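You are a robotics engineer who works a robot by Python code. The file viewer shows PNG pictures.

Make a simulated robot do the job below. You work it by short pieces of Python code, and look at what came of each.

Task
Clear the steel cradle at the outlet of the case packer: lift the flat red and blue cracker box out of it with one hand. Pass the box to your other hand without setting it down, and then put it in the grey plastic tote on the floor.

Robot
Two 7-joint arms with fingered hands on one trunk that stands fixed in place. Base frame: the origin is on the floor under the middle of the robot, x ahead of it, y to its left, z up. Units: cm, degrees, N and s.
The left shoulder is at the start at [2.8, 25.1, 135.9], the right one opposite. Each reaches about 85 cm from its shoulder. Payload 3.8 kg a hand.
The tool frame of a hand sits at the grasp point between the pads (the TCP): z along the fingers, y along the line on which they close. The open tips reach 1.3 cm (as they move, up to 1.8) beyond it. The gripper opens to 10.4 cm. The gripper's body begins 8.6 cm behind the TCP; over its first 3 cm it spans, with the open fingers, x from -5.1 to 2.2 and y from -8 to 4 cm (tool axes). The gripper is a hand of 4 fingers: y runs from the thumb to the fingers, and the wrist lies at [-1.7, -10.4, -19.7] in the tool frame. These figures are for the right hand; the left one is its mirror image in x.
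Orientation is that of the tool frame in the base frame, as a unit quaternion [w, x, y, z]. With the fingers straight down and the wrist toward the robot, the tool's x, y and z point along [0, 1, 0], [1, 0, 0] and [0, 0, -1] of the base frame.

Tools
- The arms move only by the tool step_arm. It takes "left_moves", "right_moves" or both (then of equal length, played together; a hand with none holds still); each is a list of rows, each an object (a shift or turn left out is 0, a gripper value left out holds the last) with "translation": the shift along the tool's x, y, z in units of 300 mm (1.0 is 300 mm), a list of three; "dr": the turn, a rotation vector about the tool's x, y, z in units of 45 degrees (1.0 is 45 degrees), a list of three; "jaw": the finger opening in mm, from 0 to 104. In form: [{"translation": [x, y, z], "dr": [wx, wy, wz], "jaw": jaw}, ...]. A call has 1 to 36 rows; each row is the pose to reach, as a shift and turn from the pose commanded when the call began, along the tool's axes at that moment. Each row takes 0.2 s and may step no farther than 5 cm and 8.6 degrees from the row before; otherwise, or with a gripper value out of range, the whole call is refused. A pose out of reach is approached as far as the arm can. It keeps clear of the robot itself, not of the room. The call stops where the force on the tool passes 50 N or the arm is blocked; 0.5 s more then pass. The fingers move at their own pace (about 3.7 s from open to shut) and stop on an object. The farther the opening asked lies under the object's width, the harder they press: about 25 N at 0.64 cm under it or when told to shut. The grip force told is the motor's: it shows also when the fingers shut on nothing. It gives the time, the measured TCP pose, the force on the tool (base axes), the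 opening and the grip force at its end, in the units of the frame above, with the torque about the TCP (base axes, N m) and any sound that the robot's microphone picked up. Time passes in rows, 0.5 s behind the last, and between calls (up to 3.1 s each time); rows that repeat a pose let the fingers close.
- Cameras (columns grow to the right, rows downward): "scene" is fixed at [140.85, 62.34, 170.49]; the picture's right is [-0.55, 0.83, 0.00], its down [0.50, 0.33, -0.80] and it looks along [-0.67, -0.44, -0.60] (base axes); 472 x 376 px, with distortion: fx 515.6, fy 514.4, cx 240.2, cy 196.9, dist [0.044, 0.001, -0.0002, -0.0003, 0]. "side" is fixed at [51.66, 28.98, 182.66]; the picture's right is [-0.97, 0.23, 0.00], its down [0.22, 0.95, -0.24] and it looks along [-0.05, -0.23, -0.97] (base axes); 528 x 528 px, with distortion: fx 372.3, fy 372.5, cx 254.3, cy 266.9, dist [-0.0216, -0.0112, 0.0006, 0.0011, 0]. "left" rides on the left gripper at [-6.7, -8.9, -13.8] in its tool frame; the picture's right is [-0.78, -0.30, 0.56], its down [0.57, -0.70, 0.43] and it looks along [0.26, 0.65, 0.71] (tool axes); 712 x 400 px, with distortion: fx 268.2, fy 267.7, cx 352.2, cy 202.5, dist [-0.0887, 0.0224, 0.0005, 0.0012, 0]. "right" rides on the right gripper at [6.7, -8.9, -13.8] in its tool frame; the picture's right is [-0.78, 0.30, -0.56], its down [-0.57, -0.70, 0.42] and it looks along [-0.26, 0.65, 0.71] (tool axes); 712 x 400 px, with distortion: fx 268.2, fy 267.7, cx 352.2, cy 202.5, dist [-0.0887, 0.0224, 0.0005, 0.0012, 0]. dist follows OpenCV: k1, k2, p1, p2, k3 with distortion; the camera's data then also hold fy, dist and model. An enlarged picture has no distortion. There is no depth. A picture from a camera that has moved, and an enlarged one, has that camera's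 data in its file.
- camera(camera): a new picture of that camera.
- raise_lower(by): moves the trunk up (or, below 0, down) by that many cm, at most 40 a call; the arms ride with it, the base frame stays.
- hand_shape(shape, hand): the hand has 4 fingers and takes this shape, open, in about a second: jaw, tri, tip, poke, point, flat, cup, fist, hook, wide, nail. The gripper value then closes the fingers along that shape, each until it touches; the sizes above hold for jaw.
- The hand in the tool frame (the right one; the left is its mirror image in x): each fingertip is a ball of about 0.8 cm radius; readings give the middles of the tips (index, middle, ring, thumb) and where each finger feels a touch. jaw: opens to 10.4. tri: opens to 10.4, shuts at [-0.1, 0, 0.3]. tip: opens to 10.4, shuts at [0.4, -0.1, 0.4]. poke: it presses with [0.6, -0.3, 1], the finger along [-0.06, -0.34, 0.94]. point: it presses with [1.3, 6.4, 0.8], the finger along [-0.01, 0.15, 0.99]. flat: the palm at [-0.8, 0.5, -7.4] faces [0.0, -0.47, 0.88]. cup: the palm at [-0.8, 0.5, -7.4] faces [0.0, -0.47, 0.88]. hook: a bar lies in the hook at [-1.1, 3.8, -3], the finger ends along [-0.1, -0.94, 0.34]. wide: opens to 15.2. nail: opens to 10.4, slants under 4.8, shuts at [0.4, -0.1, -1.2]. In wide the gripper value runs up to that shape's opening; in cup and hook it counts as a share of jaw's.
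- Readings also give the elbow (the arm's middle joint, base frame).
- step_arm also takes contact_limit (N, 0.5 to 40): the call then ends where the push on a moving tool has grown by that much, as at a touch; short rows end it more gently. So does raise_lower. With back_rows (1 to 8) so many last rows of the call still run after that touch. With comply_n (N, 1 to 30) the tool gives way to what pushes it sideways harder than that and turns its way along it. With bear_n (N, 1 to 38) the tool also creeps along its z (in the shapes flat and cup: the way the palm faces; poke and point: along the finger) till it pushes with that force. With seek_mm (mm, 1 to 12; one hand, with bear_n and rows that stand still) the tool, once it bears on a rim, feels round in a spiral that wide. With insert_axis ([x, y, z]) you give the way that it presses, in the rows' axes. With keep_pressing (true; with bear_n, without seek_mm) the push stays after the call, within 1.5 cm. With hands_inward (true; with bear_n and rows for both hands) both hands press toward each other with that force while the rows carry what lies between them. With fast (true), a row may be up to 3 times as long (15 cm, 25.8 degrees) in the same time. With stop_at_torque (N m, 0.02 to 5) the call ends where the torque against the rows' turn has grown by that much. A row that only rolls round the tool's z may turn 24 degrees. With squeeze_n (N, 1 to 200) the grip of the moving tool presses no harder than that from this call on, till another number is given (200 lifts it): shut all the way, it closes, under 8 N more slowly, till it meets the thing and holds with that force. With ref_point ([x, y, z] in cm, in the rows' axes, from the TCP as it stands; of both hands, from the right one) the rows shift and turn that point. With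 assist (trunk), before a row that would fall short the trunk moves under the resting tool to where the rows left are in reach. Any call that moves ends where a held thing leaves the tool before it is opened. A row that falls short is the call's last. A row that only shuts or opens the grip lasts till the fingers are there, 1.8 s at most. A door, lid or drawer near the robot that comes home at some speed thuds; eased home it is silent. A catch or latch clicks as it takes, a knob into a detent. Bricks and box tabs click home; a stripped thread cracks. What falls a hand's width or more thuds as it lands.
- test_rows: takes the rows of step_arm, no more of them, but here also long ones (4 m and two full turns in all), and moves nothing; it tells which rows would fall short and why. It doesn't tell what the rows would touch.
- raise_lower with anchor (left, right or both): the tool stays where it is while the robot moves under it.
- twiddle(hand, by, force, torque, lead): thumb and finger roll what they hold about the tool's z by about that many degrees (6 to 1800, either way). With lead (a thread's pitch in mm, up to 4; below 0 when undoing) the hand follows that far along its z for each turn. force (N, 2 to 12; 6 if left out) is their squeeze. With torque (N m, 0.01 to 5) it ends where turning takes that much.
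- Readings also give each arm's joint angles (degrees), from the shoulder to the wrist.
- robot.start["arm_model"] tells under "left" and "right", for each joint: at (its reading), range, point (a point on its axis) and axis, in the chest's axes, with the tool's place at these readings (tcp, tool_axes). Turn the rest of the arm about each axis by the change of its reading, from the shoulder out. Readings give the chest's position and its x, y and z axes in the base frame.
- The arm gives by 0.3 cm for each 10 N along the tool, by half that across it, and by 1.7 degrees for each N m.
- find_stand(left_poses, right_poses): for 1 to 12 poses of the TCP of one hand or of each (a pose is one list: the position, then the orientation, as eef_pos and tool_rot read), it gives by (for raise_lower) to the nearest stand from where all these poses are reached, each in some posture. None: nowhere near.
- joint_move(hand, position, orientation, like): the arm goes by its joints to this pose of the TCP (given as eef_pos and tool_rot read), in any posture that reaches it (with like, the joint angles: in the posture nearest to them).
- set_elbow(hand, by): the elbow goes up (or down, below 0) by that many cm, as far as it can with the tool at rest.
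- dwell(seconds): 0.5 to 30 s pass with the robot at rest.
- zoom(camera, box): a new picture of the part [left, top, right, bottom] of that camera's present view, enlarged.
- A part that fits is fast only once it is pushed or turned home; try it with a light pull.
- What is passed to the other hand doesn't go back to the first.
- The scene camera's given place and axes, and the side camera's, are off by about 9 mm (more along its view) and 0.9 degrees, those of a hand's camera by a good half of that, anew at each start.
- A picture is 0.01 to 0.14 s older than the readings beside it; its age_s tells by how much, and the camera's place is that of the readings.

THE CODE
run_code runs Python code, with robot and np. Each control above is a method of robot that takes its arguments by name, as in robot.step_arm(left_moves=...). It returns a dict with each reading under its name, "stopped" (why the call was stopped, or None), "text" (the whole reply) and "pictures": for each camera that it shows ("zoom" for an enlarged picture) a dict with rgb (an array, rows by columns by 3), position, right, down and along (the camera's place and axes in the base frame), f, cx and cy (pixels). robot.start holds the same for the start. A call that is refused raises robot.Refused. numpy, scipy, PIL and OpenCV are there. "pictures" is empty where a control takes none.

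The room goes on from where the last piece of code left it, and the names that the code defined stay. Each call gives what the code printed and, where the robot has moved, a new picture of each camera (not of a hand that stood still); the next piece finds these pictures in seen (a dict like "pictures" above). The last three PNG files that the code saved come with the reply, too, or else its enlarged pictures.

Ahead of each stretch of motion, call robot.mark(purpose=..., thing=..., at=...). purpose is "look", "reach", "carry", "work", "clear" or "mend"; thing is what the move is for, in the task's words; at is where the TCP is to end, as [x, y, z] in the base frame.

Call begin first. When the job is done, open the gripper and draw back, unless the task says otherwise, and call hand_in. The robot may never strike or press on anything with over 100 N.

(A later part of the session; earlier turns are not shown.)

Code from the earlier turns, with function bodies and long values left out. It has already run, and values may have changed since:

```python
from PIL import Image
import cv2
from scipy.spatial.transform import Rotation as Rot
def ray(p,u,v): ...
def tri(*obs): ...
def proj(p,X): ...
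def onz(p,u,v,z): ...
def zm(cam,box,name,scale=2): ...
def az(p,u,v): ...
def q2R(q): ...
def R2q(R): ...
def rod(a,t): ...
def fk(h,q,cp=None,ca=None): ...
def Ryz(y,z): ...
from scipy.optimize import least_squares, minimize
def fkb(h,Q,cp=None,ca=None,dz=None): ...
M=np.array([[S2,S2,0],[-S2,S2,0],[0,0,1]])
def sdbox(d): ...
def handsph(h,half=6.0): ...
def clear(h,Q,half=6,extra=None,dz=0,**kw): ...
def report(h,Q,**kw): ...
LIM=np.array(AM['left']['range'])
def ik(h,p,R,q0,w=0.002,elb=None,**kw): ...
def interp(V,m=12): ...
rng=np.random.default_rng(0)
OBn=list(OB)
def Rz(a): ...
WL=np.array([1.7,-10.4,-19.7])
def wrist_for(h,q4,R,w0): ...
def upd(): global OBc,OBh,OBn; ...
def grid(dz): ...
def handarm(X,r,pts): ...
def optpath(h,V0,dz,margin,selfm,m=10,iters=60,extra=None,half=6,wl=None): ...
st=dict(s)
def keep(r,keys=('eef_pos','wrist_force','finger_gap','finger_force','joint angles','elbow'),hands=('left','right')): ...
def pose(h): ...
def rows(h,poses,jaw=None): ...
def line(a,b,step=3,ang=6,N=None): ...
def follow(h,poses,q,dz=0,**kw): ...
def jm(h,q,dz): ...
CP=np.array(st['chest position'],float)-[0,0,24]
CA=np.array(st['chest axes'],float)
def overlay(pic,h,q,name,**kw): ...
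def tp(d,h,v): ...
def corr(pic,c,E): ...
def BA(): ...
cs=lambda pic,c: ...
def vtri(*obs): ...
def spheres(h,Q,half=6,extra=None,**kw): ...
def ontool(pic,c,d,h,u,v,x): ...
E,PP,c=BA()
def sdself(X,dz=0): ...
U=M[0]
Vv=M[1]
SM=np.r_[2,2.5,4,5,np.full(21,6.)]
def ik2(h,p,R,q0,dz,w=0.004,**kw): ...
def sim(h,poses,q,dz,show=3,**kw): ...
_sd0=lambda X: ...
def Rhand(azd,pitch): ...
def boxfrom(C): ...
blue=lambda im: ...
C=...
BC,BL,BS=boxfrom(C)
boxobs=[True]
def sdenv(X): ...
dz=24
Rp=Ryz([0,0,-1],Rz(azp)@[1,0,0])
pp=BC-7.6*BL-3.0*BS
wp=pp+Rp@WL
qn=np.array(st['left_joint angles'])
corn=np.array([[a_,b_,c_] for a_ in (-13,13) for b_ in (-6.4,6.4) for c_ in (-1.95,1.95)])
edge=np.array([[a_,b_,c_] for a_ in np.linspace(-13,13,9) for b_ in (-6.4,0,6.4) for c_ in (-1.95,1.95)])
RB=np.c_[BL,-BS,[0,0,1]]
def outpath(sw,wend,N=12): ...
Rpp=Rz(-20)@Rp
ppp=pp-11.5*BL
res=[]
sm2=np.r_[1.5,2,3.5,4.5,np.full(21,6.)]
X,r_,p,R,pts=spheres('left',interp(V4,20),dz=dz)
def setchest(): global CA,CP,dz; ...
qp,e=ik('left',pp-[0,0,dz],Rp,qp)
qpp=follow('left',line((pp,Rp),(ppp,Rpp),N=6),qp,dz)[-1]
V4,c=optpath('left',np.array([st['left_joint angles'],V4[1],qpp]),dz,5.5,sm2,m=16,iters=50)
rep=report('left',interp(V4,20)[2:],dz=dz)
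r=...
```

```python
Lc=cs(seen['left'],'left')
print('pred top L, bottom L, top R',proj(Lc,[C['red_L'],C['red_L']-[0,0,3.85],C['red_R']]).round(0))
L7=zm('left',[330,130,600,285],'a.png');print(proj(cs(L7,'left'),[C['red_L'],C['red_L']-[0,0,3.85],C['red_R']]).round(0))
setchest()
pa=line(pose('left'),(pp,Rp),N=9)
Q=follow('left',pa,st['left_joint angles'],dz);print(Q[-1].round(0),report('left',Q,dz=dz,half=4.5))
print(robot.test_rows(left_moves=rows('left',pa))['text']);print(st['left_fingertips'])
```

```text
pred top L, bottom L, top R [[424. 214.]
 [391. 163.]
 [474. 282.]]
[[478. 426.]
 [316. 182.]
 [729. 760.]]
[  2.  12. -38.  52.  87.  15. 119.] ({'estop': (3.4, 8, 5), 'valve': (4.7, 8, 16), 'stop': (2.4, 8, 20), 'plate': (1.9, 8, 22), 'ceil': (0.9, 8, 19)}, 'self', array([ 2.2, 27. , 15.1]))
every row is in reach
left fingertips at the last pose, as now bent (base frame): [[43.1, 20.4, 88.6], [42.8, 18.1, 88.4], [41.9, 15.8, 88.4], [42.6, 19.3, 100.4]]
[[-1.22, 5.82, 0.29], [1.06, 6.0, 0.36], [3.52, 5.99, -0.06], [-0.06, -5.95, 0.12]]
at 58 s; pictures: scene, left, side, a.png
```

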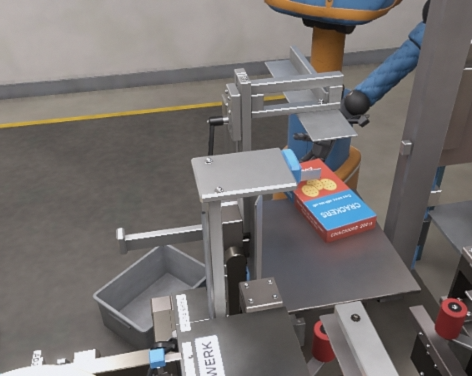

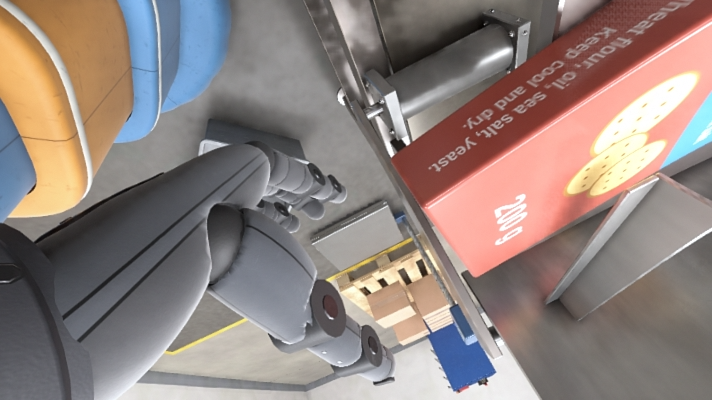

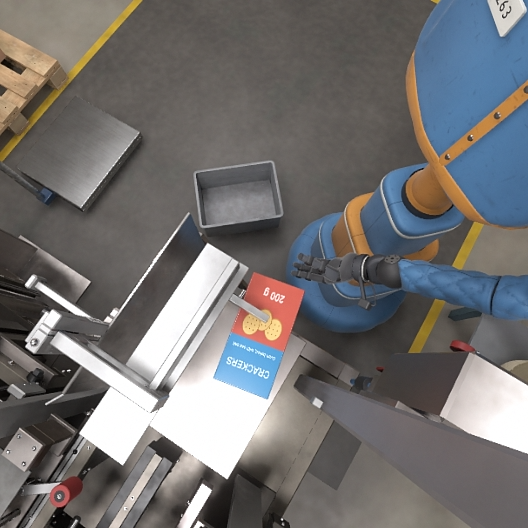

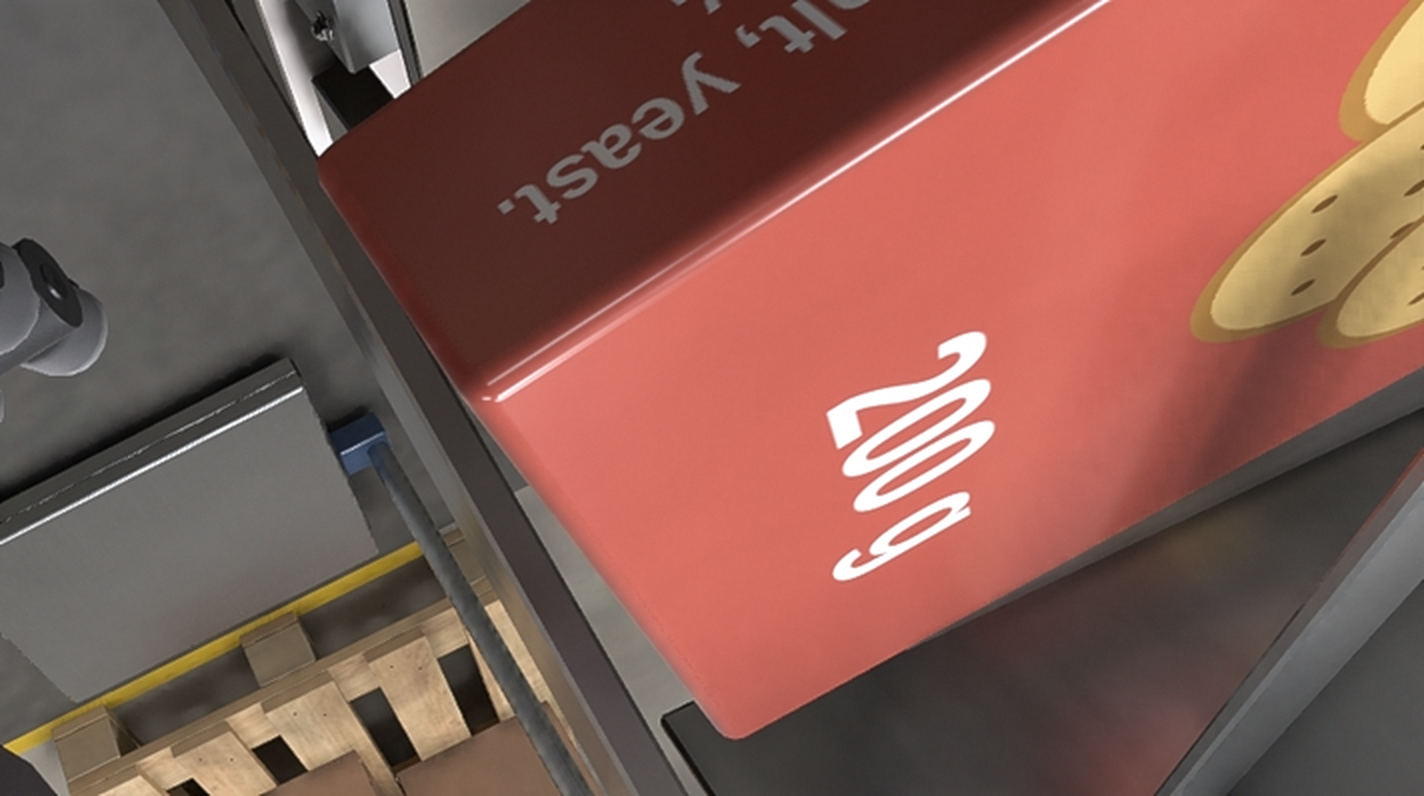

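```python
BC[2]=94.28;pp[2]=94.4
pa=line(pose('left'),(pp,Rp),N=9)
robot.mark(purpose='reach',thing='flat red and blue cracker box',at=pp.round(1).tolist())
KK=('eef_pos','wrist_force','wrist_torque','finger_gap','finger_force','fingertips','touch','joint angles','elbow')
r=keep(robot.step_arm(left_moves=rows('left',pa+[pa[-1]]*4,jaw=[66]*9+[0]*4),squeeze_n=24),keys=KK,hands=('left',))
```

```text
t 62.5 stopped: None chest [0.17, -0.13, 158.97] [1.0, 0.0, -0.0018] [-74.0, 1.6]
  left {'eef_pos': [42.58, 19.29, 94.23], 'wrist_force': [0.9, 0.5, -0.6], 'wrist_torque': [0.03, 0.01, -0.01], 'finger_gap': 3.12, 'finger_force': 23.8, 'fingertips': [[-0.89, 2.21, 0.42], [1.11, 2.29, 0.42], [3.12, 2.34, 0.03], [-0.07, -2.79, 0.29]], 'touch': [[-0.96, 1.73, 0.48], [1.08, 1.67, 0.42], [3.07, 1.73, -0.04], [-0.01, -2.17, 0.29]], 'joint angles': [1.5, 12.6, -38.8, 52.5, 85.1, 15.1, 121.4], 'elbow': [5.06, 30.1, 127.36]}
at 63 s; pictures: scene, left, side
```

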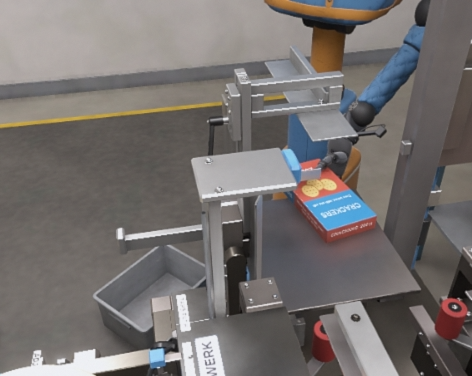

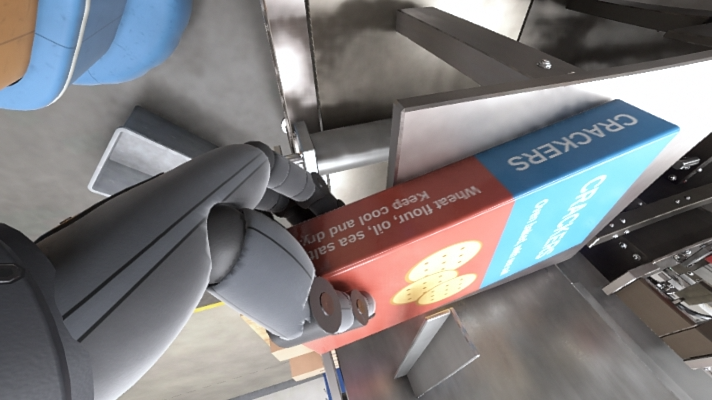

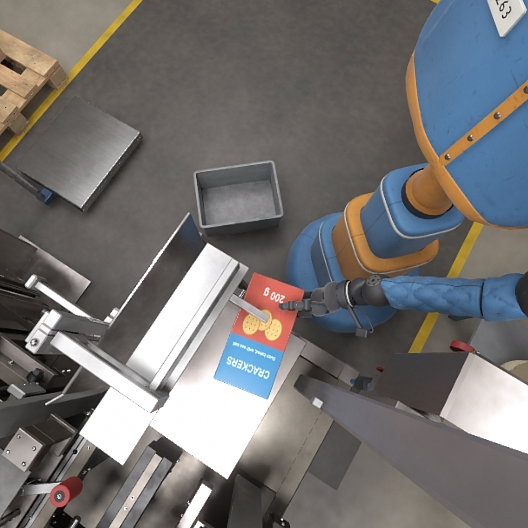

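```python
BC[2]=94.46
a=pose('left');inL=(a[1].T@(BC-a[0]),a[1].T@RB)
wp=a[0]+a[1]@WL;Rp=a[1]
full=outpath(30,[15.6,14.2,wp[2]],N=14)
full=[(p_+[0,0,1.05],R_) for p_,R_ in full]
robot.mark(purpose='carry',thing='flat red and blue cracker box',at=full[-1][0].round(1).tolist())
pa=[(a[0]+[0,0,.5],a[1]),(a[0]+[0,0,1.05],a[1])]+full[:2]
r=keep(robot.step_arm(left_moves=rows('left',pa)),keys=KK,hands=('left',))
def boxnow(h='left',inH=None):
    p_,R_=pose(h);inH=inH or inL;return p_+R_@inH[0],R_@inH[1]
def drawbox(pic,c,name,h='left',inH=None,scale=1):
    bc,bR=boxnow(h,inH);cc=bc+corn@bR.T;im=pic['rgb'].copy()
    if scale>1: im=cv2.resize(im,None,fx=scale,fy=scale,interpolation=cv2.INTER_CUBIC)
    for u in proj(cs(pic,c),cc):
        if abs(u).max()<3000: cv2.circle(im,(int((u[0]+.5)*scale),int((u[1]+.5)*scale)),5,(0,255,0),1)
    Image.fromarray(im).save(name)
drawbox(robot.camera(camera='left')['pictures']['left'],'left','a.png',scale=2)
B16=zm('scene',[250,130,410,257],'b.png');drawbox(B16,'scene','b.png')
```

```text
t 63.8 stopped: None chest [0.18, -0.15, 158.97] [1.0, 0.0, -0.0019] [-74.0, 1.6]
  left {'eef_pos': [41.29, 16.68, 95.32], 'wrist_force': [0.2, 0.3, -1.5], 'wrist_torque': [-0.11, 0.16, 0.0], 'finger_gap': 3.09, 'finger_force': 23.9, 'fingertips': [[-0.89, 2.21, 0.42], [1.12, 2.22, 0.4], [3.2, 2.21, -0.07], [-0.09, -2.81, 0.34]], 'touch': [[-0.92, 1.77, 0.43], [1.1, 1.76, 0.43], [3.02, 1.56, 0.0], [-0.12, -2.22, 0.3]], 'joint angles': [-2.6, 12.0, -35.2, 58.9, 89.5, 11.3, 110.1], 'elbow': [3.01, 29.95, 127.21]}
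at 64 s; pictures: scene, left, side, a.png, b.png
```

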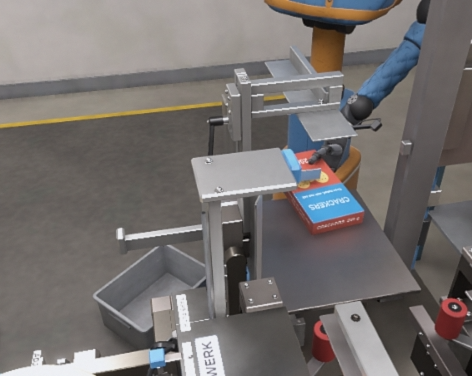

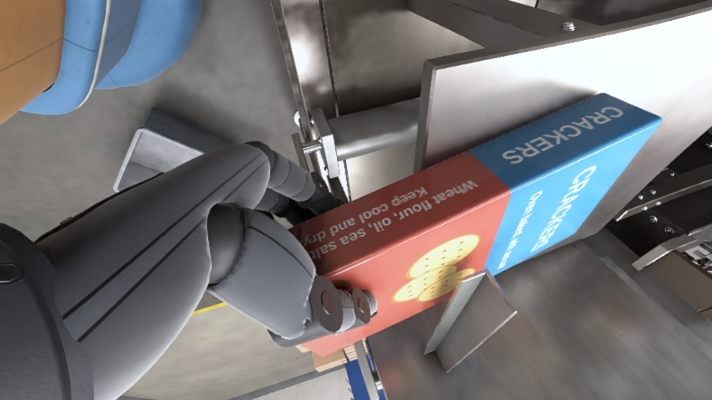

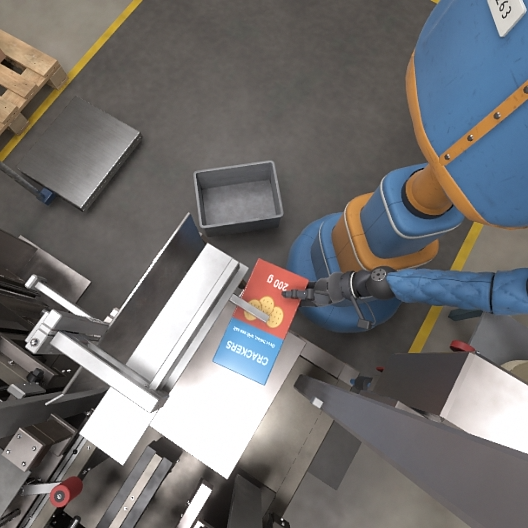

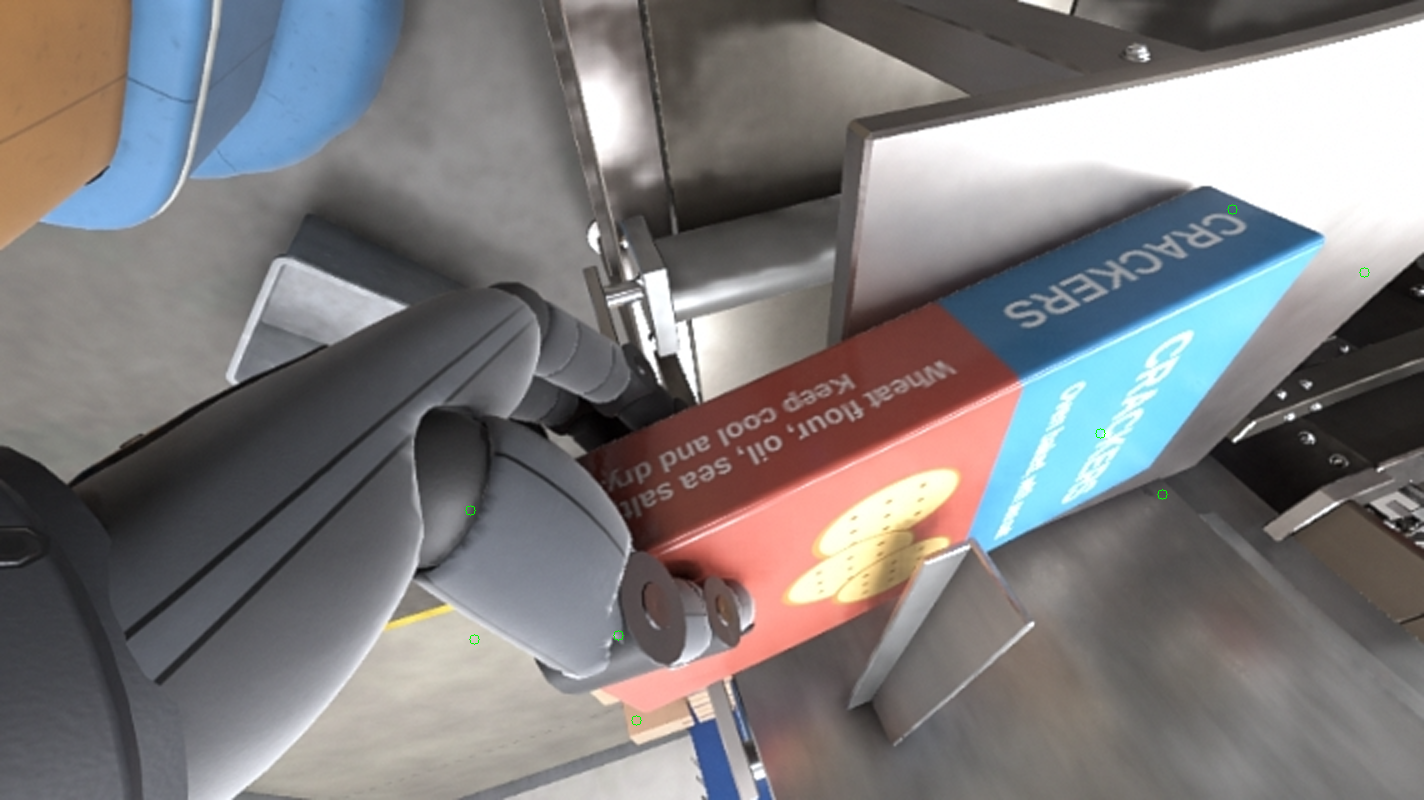

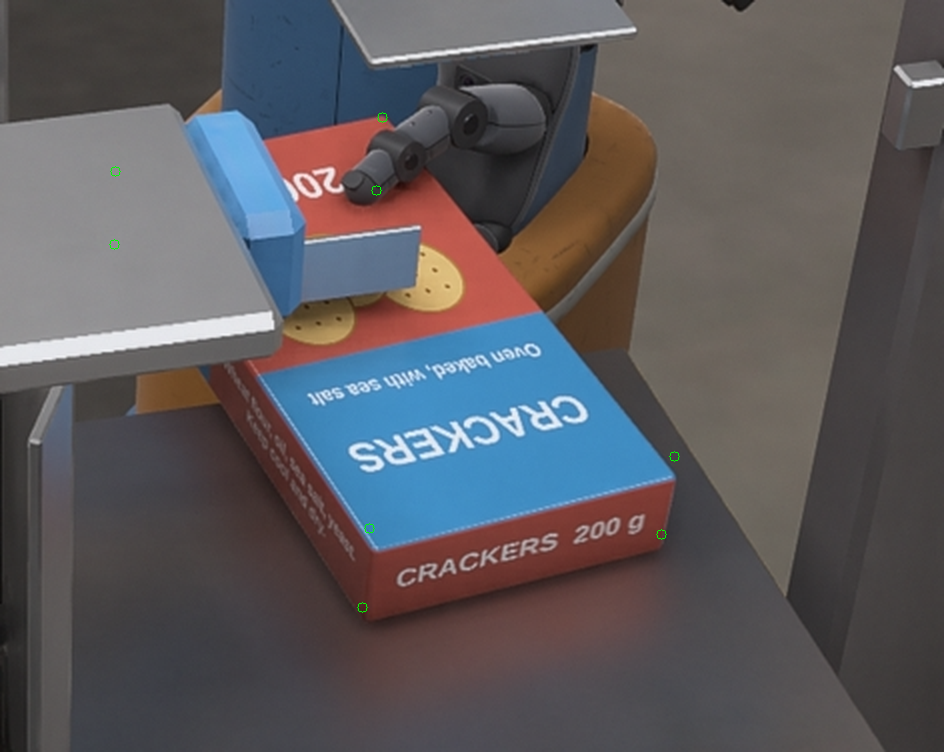

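```python
def tipup(pR,ang,dzz=0):
    p_,R_=pR;bs=-(R_@inL[1])[:,1]
    return (p_+[0,0,dzz],Rot.from_rotvec(np.radians(ang)*bs).as_matrix()@R_)
pa=[tipup(full[2],2,-.1),tipup(full[3],4,-.15),tipup(full[4],4,-.15),tipup(full[5],4,-.15)]
print((pa[-1][1]@inL[1])[:,0])
r=keep(robot.step_arm(left_moves=rows('left',pa)),keys=KK,hands=('left',))
drawbox(robot.camera(camera='left')['pictures']['left'],'left','a.png',scale=2)
B16=zm('scene',[250,130,410,257],'b.png');drawbox(B16,'scene','b.png')
```

```text
[0.72291863 0.68740285 0.06975647]
t 64.9 stopped: None chest [0.15, -0.15, 158.97] [1.0, 0.0, -0.0017] [-74.0, 1.6]
  left {'eef_pos': [38.41, 11.8, 95.12], 'wrist_force': [-0.6, 0.6, -3.1], 'wrist_torque': [-0.08, 0.19, 0.0], 'finger_gap': 3.06, 'finger_force': 24.1, 'fingertips': [[-0.89, 2.21, 0.42], [1.12, 2.22, 0.4], [3.2, 2.21, -0.07], [-0.09, -2.81, 0.34]], 'touch': [[-0.86, 1.85, 0.31], [1.06, 1.73, 0.45], [3.07, 1.64, 0.0], [-0.06, -2.16, 0.26]], 'joint angles': [-2.1, 12.6, -44.3, 57.9, 78.8, 15.0, 117.5], 'elbow': [3.01, 29.95, 127.21]}
at 65 s; pictures: scene, left, side, a.png, b.png
```

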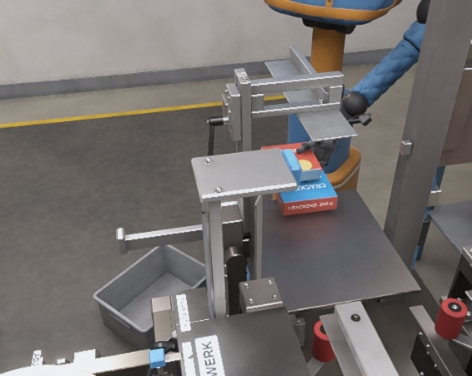

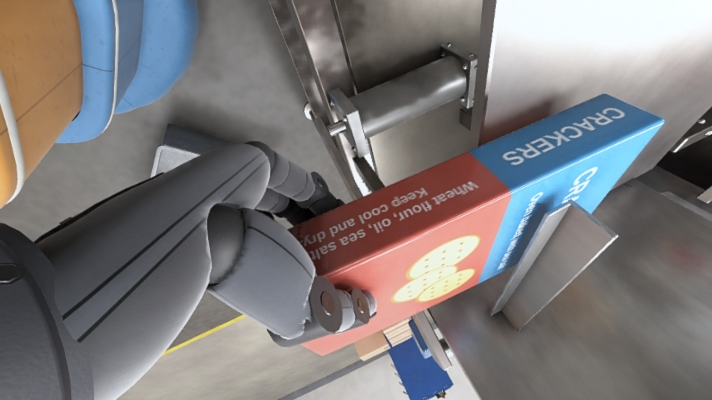

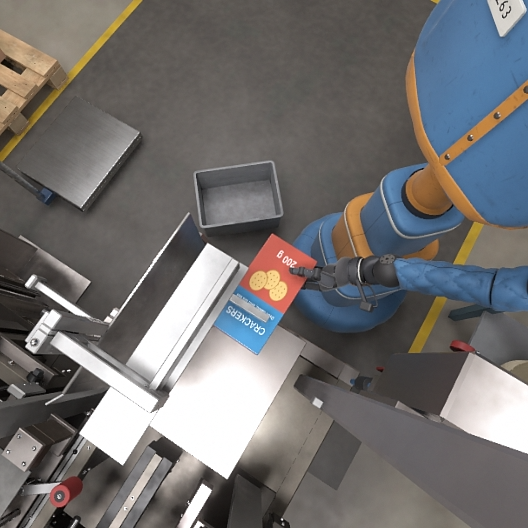

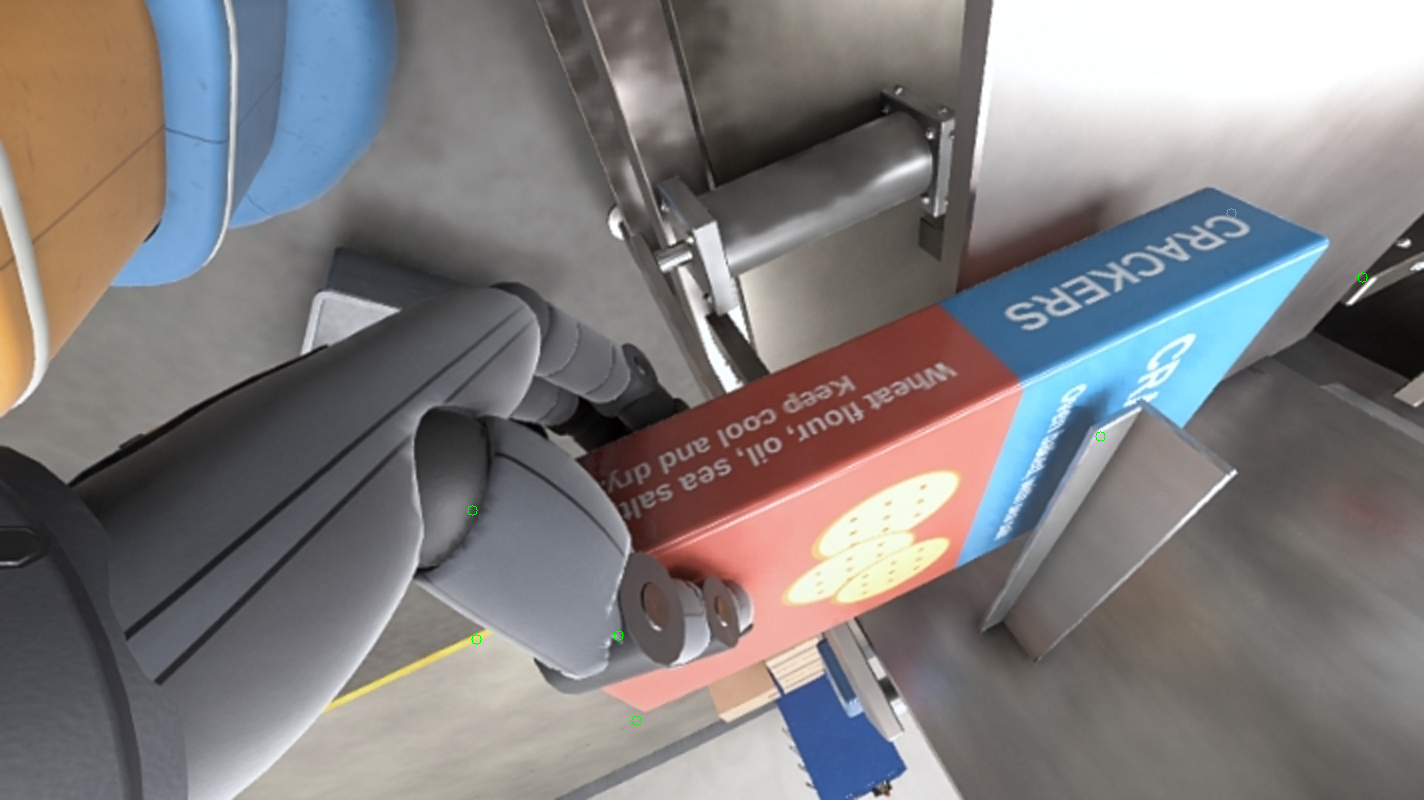

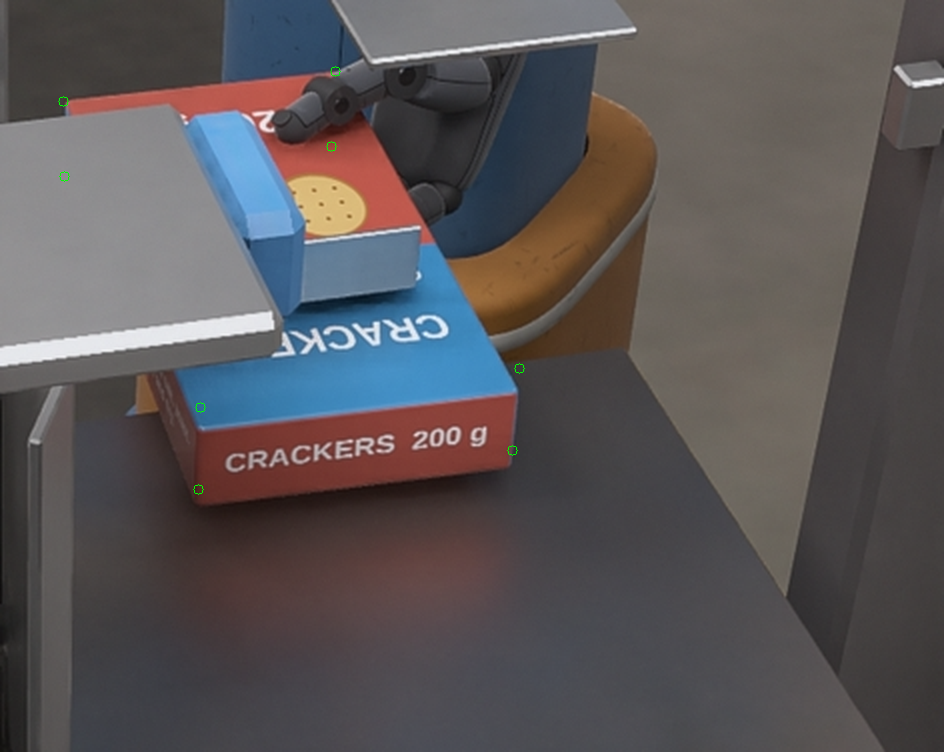

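```python
Rs=Rot.from_rotvec(np.radians(2.7)*inL[1][:,1]).as_matrix();inL0=inL;inL=(Rs@inL[0],Rs@inL[1])
print('box axis now',boxnow()[1][:,0],boxnow()[0])
TC=sum(PP[k] for k in ('t_far_R','t_far_L','t_near_L','t_near_R'))/4;print(TC)
Rpl=Rz(-4.5)@Ryz([0,-1,0],[0,0,-1])
for x,y in ((42,-47.7),(39,-47),(39,-44),(36,-45)):
  for lean in (0,12):
    Rq=Rz(-4.5)@Rot.from_euler('y',-lean,degrees=True).as_matrix()@Ryz([0,-1,0],[0,0,-1])
    lo,hi=0,20
    for _ in range(6):
        m=(lo+hi)/2
        if robot.find_stand(right_poses=[[x,y,m]+R2q(Rq)])['by'] is None: lo=m
        else: hi=m
    print(x,y,lean,hi)
boxobs[0]=False
rest=[tipup(f_,3.5,-.15) for f_ in full[6:]]
Qrest=follow('left',rest,st['left_joint angles'],dz);print(Qrest[-1].round(0))
inR_box=(np.array([-1.,-3.4,0]),Ryz([0,0,-1],[0,1,0]))
qR0=np.array(st['right_joint angles']);qL0=Qrest[-1]
def hand_res(x,show=False):
    qL,qR=x[:7],x[7:]
    XL,rL,pL,RL,ptL=spheres('left',qL,half=5,dz=dz);XR,rR,pR,RR,ptR=spheres('right',qR,half=5,dz=dz)
    bc=pL[0]+RL[0]@inL[0];bR=RL[0]@inL[1]
    pg_=bc+bR@inR_box[0];Rg_=bR@inR_box[1]
    Eb=bc+edge@bR.T
    g_=np.array([0,0,-0.023]);tL=np.cross(bc-pL[0],g_)@bR[:,2];tR=np.cross(bc-pg_,g_)@bR[:,2]
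    if show: print(qL.round(0),qR.round(0),'box',bc.round(1),bR.T.round(2).tolist(),'tq',round(tL,3),round(tR,3),'\n  L',ptL[0,[3,5]].round(0).tolist(),'R',ptR[0,[3,5]].round(0).tolist(),report('left',qL,dz=dz),report('right',qR,dz=dz),sdenv(Eb).min().round(1))
    Wq=np.array([1,1,.8,.8,.5,.5,.4])*0.02
    return np.concatenate([3*(pR[0]-pg_),60*Rot.from_matrix(RR[0]@Rg_.T).as_rotvec(),Wq*(qL-qL0),.7*Wq*(qR-qR0),
      np.maximum(7-(sdenv(XL).min(-1)[0]-rL),0)*.5,np.maximum(8-(sdenv(XR).min(-1)[0]-rR),0)*.5,np.maximum(7-sdenv(Eb).min(-1),0)*.3,np.maximum(8-sdself(Eb,dz).min(-1),0)*.3,
      np.maximum(SM+1-(sdself(XL,dz).min(-1)[0]-rL),0)*.5,np.maximum(SM+2-(sdself(XR,dz).min(-1)[0]-rR),0)*.5,[10*tL,10*tR,.5*max(108-bc[2],0)],
      .1*np.maximum(25-np.minimum(x-np.tile(LIM[:,0],2),np.tile(LIM[:,1],2)-x),0),[.1*max(45-qR[3],0),.1*max(45-qL[3],0)]])
sols=[]
for i in range(8):
    x0=np.r_[qL0+[0,0,0,20,0,10,-40],qR0+[-30,-20,0,-40,0,-20,30]]+rng.normal(0,20,14)
    rr=least_squares(hand_res,x0,max_nfev=60,x_scale=10);sols.append((rr.cost,rr.x))
sols.sort(key=lambda a:a[0]);last=-1
for c,x in sols:
    if c-last>.1: print(round(c,2));hand_res(x,True)
    last=c
```

```text
box axis now [0.7255775  0.68766548 0.02556332] [46.02966234 14.7220057  95.53540313]
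[ 42.18070793 -47.66051754  17.27929859]
42 -47.7 0 15.625
42 -47.7 12 14.6875
39 -47 0 14.375
39 -47 12 13.75
39 -44 0 13.75
39 -44 12 13.125
36 -45 0 12.8125
36 -45 12 12.5
[ -1.  13. -57.  59.  72.  13. 121.]
0.49
[ -1.  23. -66.  76.  54.  28. 127.] [ 39.  37. -80.  88. -94.  36. -86.] box [ 37.5  -0.1 111. ] [[0.88, 0.32, 0.35], [-0.25, 0.94, -0.24], [-0.41, 0.12, 0.91]] tq 0.016 0.033 
  L [[2.0, 35.0, 128.0], [13.0, 15.0, 109.0]] R [[20.0, -42.0, 138.0], [37.0, -21.0, 125.0]] ({'estop': (7.0, 0, 5)}, 'self', array([ 3.8, 27.8, 10. ])) ({}, 'self', array([ 7. , 27.2, 20.7])) 7.0
0.64
[  7.  15. -37.  98.  68. -16. 105.] [ 59.  42. -65.  96. -97.  53. -70.] box [ 53.   -4.4 134.5] [[0.83, 0.21, 0.51], [-0.06, 0.95, -0.29], [-0.55, 0.21, 0.81]] tq 0.014 0.047 
  L [[8.0, 31.0, 128.0], [32.0, 14.0, 128.0]] R [[24.0, -45.0, 147.0], [46.0, -25.0, 148.0]] ({'ctrl': (6.6, 0, 4), 'estop': (6.6, 0, 4), 'btn': (6.8, 0, 3), 'guide': (6.9, 0, 16)}, 'self', array([ 2.6, 27.1, 15.9])) ({}, 'self', array([ 8.3, 25.8, 22.1])) 8.6
0.86
[ 49.  11. -66.  78.  80. -14. 124.] [ 65.  52. -57.  86. -85.  61. -73.] box [ 60.7 -18.8 143.2] [[0.88, -0.04, 0.48], [0.18, 0.95, -0.24], [-0.45, 0.29, 0.85]] tq 0.007 0.043 
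  L [[27.0, 28.0, 139.0], [45.0, 4.0, 138.0]] R [[22.0, -49.0, 151.0], [50.0, -38.0, 156.0]] ({'ctrl': (6.8, 0, 3)}, 'self', array([ 2.7, 23.9, 16.6])) ({}, 'self', array([ 9.5, 25.7, 23.3])) 20.5
at 65 s; pictures: scene, side
```

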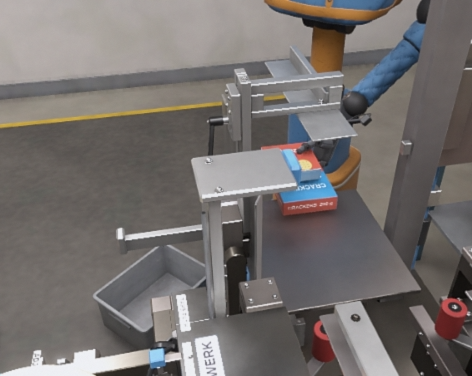

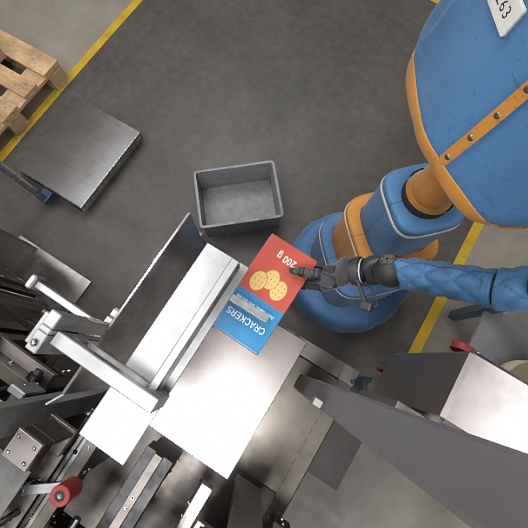

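```python
inR_box=(np.array([-2.,-3.7,0]),Ryz([0,0,-1],[0,1,0]))
rr=least_squares(hand_res,sols[0][1],max_nfev=60,x_scale=10);hand_res(rr.x,True)
pL,RL,_=fkb('left',rr.x[:7],dz=dz);HL=(pL[0]+[1.5,0,0],RL[0])
def rightgrip(HL):
    bc=HL[0]+HL[1]@inL[0];bR=HL[1]@inL[1];return bc+bR@inR_box[0],bR@inR_box[1]
HR=rightgrip(HL);HRpre=(HR[0]-9*HR[1][:,2],HR[1])
up=line(rest[-1],HL,N=10)
up=[(p_-1.8*U*np.sin(np.pi*(i+1)/10),R_) for i,(p_,R_) in enumerate(up)]
paL=rest+up
paR=line(pose('right'),HRpre,N=len(paL))
QL=follow('left',paL,st['left_joint angles'],dz);QR=follow('right',paR,st['right_joint angles'],dz)
print(QL[-1].round(0),report('left',QL,dz=dz,half=2.7));print(QR[-1].round(0),report('right',QR,dz=dz))
for p_,R_ in paL:
    Eb=p_+R_@inL[0]+edge@(R_@inL[1]).T;d_=sdenv(Eb).min(0);print({k:round(float(v),1) for k,v in zip(OBn,d_) if v<4})
print(robot.test_rows(left_moves=rows('left',paL),right_moves=rows('right',paR))['text'])
print(np.degrees(Rot.from_matrix(pose('right')[1].T@HR[1]).magnitude())/len(paR),HL[0],HR[0],HRpre[0])
```

```text
[ -2.  23. -66.  76.  56.  25. 128.] [ 37.  36. -80.  84. -90.  37. -90.] box [ 37.5  -0.3 109.5] [[0.9, 0.32, 0.29], [-0.26, 0.94, -0.22], [-0.35, 0.12, 0.93]] tq 0.018 0.035 
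  L [[2.0, 35.0, 128.0], [13.0, 15.0, 109.0]] R [[19.0, -42.0, 137.0], [37.0, -22.0, 123.0]] ({'estop': (7.0, 0, 5)}, 'self', array([ 3.9, 27.8, 10. ])) ({}, 'self', array([ 6.9, 27.2, 20.6])) 7.0
[  2.  23. -68.  75.  60.  25. 127.] ({'estop': (5.8, 17, 5), 'btn': (6.3, 17, 3)}, 'self', array([ 2.1, 27.1,  8.8]))
[  29.   39.  -56.   79.  -88.   54. -104.] ({}, 'self', array([ 7.4, 25.4, 20.9]))
{'stop': 1.0, 'plate': 1.0}
{'stop': 0.9, 'plate': 1.1}
{'stop': 0.9, 'plate': 1.1}
{'stop': 0.9, 'plate': 1.1}
{'stop': 0.9, 'plate': 1.1}
{'strut': 3.7, 'stop': 0.9, 'plate': 1.1}
{'strut': 2.2, 'stop': 1.2, 'plate': 1.7}
{'wall': 3.4, 'strut': 1.4, 'stop': 2.6, 'plate': 3.1}
{'wall': 3.5, 'strut': 0.9, 'stop': 3.2}
{'wall': 3.8, 'strut': 1.0}
{'strut': 1.6}
{'strut': 3.0}
{}
{}
{}
{}
{}
{}
every row is in reach
left fingertips at the last pose, as now bent (base frame): [[33.3, 0.5, 104.8], [31.8, -0.8, 104.4], [30.2, -1.8, 103.8], [30.7, 0.6, 109.2]]
right fingertips at the last pose, as now bent (base frame): [[43.5, -12.8, 106.6], [41.4, -13.4, 105.8], [39.4, -14.6, 105.2], [38.3, -11.9, 117.4]]
5.179278687223116 [ 31.4284248    0.23781311 106.38827806] [ 38.11540905  -4.38546233 109.74457691] [ 40.4404478  -12.84658532 111.74567865]
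at 65 s; pictures: scene, side
```

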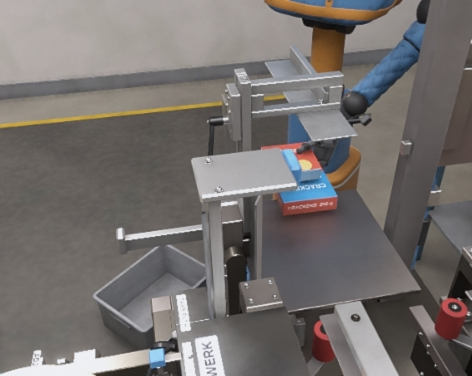

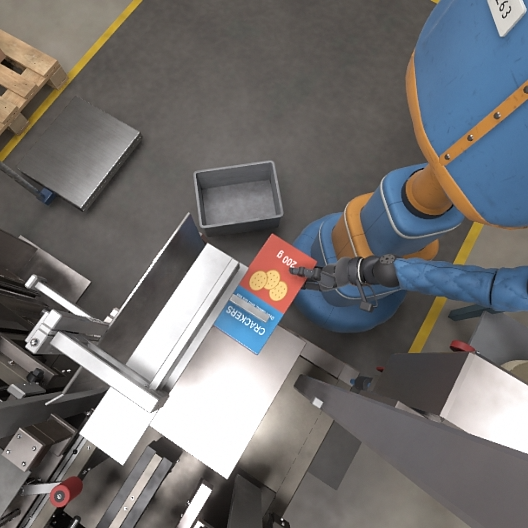

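```python
rest2=[(p_+1.6*Vv*(i+1)/len(rest),R_) for i,(p_,R_) in enumerate(rest)]
up=line(rest2[-1],HL,N=10)
up=[(p_-1.8*U*np.sin(np.pi*(i+1)/10),R_) for i,(p_,R_) in enumerate(up)]
paL=rest2+up
HRpre=(HR[0]-10*HR[1][:,2],HR[1]);paR=line(pose('right'),HRpre,N=len(paL))
robot.mark(purpose='carry',thing='flat red and blue cracker box',at=HL[0].round(1).tolist())
r=keep(robot.step_arm(left_moves=rows('left',paL),right_moves=rows('right',paR,jaw=76)),keys=KK)
A17=zm('side',[190,160,370,340],'a.png');drawbox(A17,'side','a.png')
drawbox(robot.camera(camera='right')['pictures']['right'],'right','b.png',scale=2)
```

```text
t 69.7 stopped: None chest [0.11, -0.11, 158.97] [1.0, 0.0, -0.0014] [-74.0, 1.6]
  left {'eef_pos': [31.44, 0.5, 106.56], 'wrist_force': [0.2, 0.3, -2.2], 'wrist_torque': [0.01, 0.15, -0.01], 'finger_gap': 3.04, 'finger_force': 23.4, 'fingertips': [[-0.89, 2.21, 0.42], [1.12, 2.35, 0.42], [3.06, 2.32, -0.01], [-0.04, -2.85, 0.3]], 'touch': [[-0.87, 1.79, 0.41], [1.07, 1.71, 0.48], [3.09, 1.63, -0.01], [-0.05, -2.15, 0.28]], 'joint angles': [0.6, 23.0, -67.2, 76.3, 59.1, 24.9, 127.3], 'elbow': [3.61, 35.4, 128.33]}
  right {'eef_pos': [40.63, -13.68, 111.95], 'wrist_force': [-0.6, 0.1, -0.5], 'wrist_torque': [-0.03, 0.03, -0.01], 'finger_gap': 7.52, 'finger_force': 0.0, 'fingertips': [[1.01, 4.62, 0.39], [-1.12, 4.65, 0.42], [-3.42, 4.61, -0.03], [0.0, -4.73, 0.35]], 'touch': None, 'joint angles': [28.7, 41.0, -56.5, 80.7, -86.5, 54.0, -104.0], 'elbow': [15.86, -44.6, 137.19]}
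at 70 s; pictures: scene, right, left, side, a.png, b.png
```

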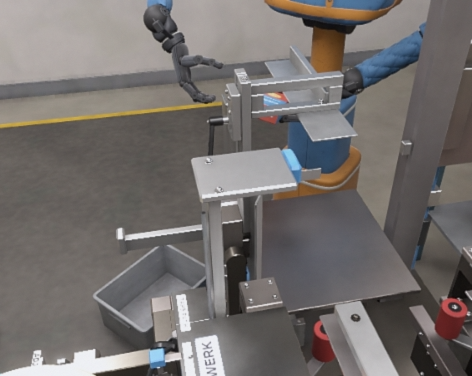

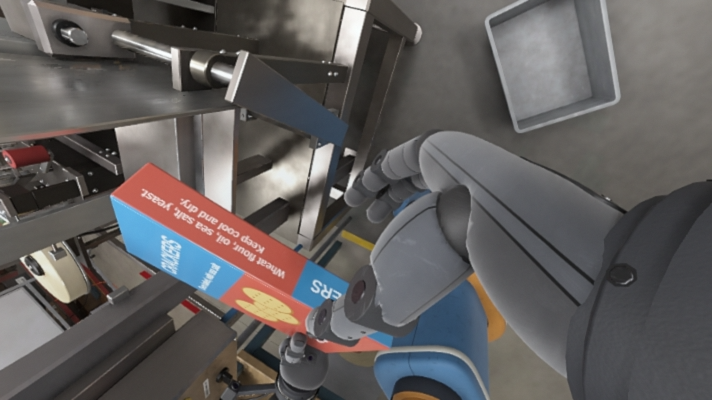

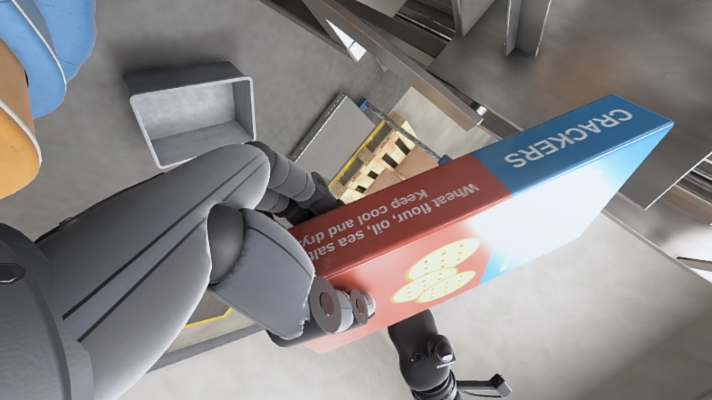

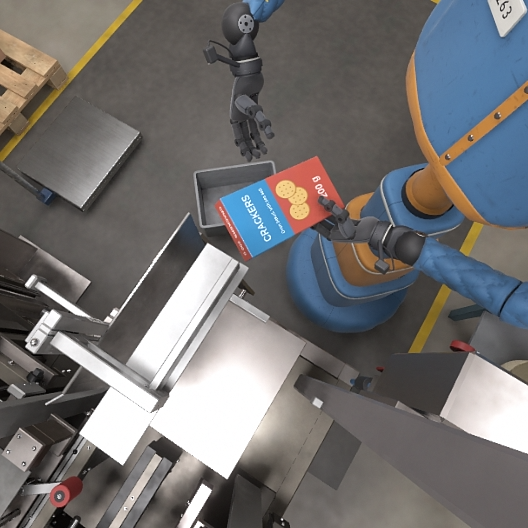

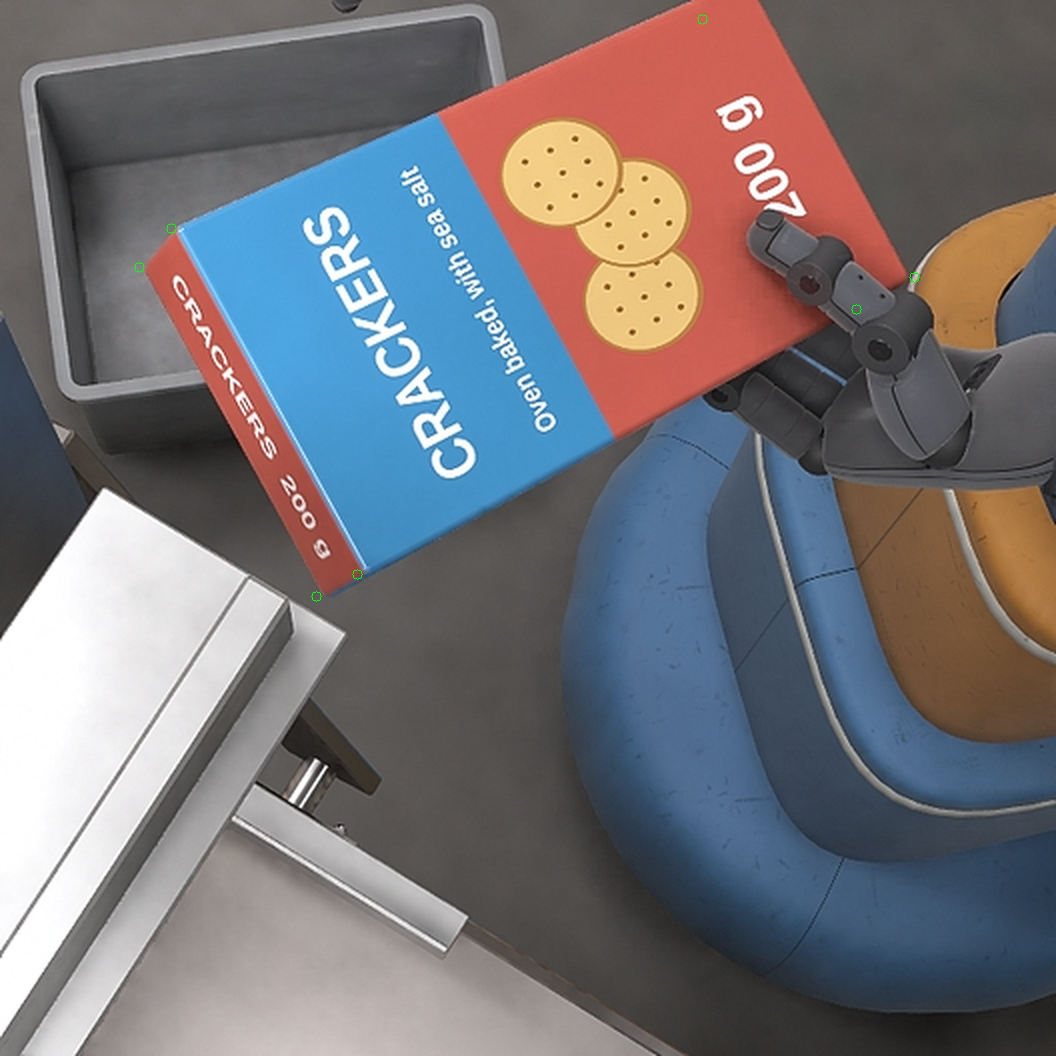

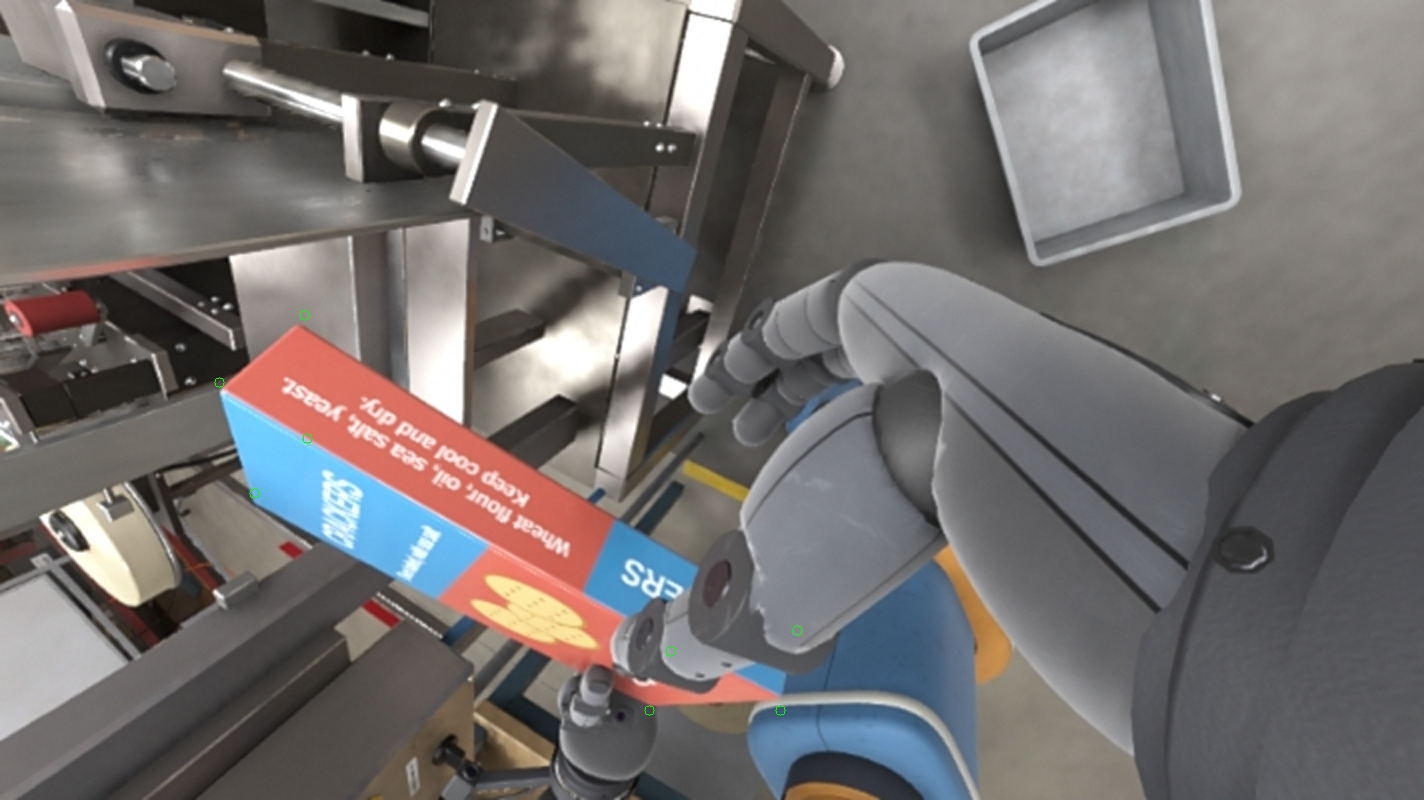

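```python
Rc=seen['right'];Lc=seen['left']
hx,hy,hz=12.9,6.4,1.93
obs=[('side',A17,177,230,[hx,-hy,hz]),('side',A17,363,573,[hx,hy,hz]),('side',A17,324,597,[hx,hy,-hz]),('side',A17,144,268,[hx,-hy,-hz]),('side',A17,912,282,[-hx,hy,hz]),
('right',Rc,221/2-.25,389/2-.25,[hx,-hy,hz]),('right',Rc,298/2-.25,323/2-.25,[hx,-hy,-hz]),('right',Rc,254/2-.25,503/2-.25,[hx,hy,hz]),('right',Rc,783/2-.25,699/2-.25,[-hx,-hy,hz]),
('left',Lc,674,122,[hx,hy,hz]),('left',Lc,612,94,[hx,hy,-hz]),('left',Lc,322,353,[-hx,-hy,hz])]
def fitbox(obs,bc,bR):
    def f(x):
        R_=Rot.from_rotvec(x[3:]).as_matrix()@bR;out=[]
        for c,pic,u,v,X in obs:
            o,d=ray(cs(pic,c),u,v);w=bc+x[:3]+R_@np.array(X)-o;out.append(w-d*(w@d))
        return np.concatenate(out+[0.1*x[:3],1*x[3:]])
    r_=least_squares(f,np.zeros(6));print('shift',(r_.x[:3]@bR).round(2),np.degrees(r_.x[3:]@bR).round(1),'rms',np.sqrt((r_.fun**2).mean()).round(2))
    return bc+r_.x[:3],Rot.from_rotvec(r_.x[3:]).as_matrix()@bR
bc,bR=fitbox(obs,*boxnow())
HR=(bc+bR@(inR_box[0]+[0,0,-0.15]),bR@inR_box[1]);print(HR[0])
pa=line(pose('right'),HR,N=7)
robot.mark(purpose='reach',thing='flat red and blue cracker box',at=HR[0].round(1).tolist())
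r=keep(robot.step_arm(right_moves=rows('right',pa+[pa[-1]]*3,jaw=[62]*7+[0]*3),squeeze_n=24),keys=KK)
```

```text
shift [ 0.02  0.15 -0.08] [ 0.6 -1.5  0.4] rms 0.09
[ 38.2842768   -3.94555899 109.61864597]
t 73.4 stopped: None chest [0.29, 0.01, 159.07] [1.0, 0.0, -0.0015] [-74.0, 1.6]
  left {'eef_pos': [31.44, 0.53, 106.58], 'wrist_force': [-0.7, -0.1, -1.2], 'wrist_torque': [-0.06, 0.16, -0.03], 'finger_gap': 3.04, 'finger_force': 24.5, 'fingertips': [[-0.89, 2.21, 0.42], [1.15, 2.18, 0.38], [3.13, 2.17, -0.02], [-0.1, -2.76, 0.33]], 'touch': [[-0.93, 1.75, 0.43], [1.1, 1.74, 0.4], [3.1, 1.52, -0.03], [-0.05, -2.22, 0.35]], 'joint angles': [0.6, 23.0, -67.2, 76.3, 59.0, 24.9, 127.4], 'elbow': [3.61, 35.4, 128.33]}
  right {'eef_pos': [38.28, -3.93, 109.83], 'wrist_force': [0.3, 0.5, -0.5], 'wrist_torque': [0.02, -0.04, 0.0], 'finger_gap': 3.11, 'finger_force': 24.4, 'fingertips': [[0.9, 2.46, 0.42], [-1.11, 2.4, 0.43], [-3.12, 2.29, 0.0], [0.02, -2.6, 0.37]], 'touch': [[0.89, 1.85, 0.39], [-1.11, 1.82, 0.4], [-3.09, 1.8, 0.05], [0.03, -2.07, 0.3]], 'joint angles': [28.6, 31.5, -62.4, 81.3, -97.2, 48.0, -94.5], 'elbow': [16.99, -39.84, 134.29]}
at 73 s; pictures: scene, right, side
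```

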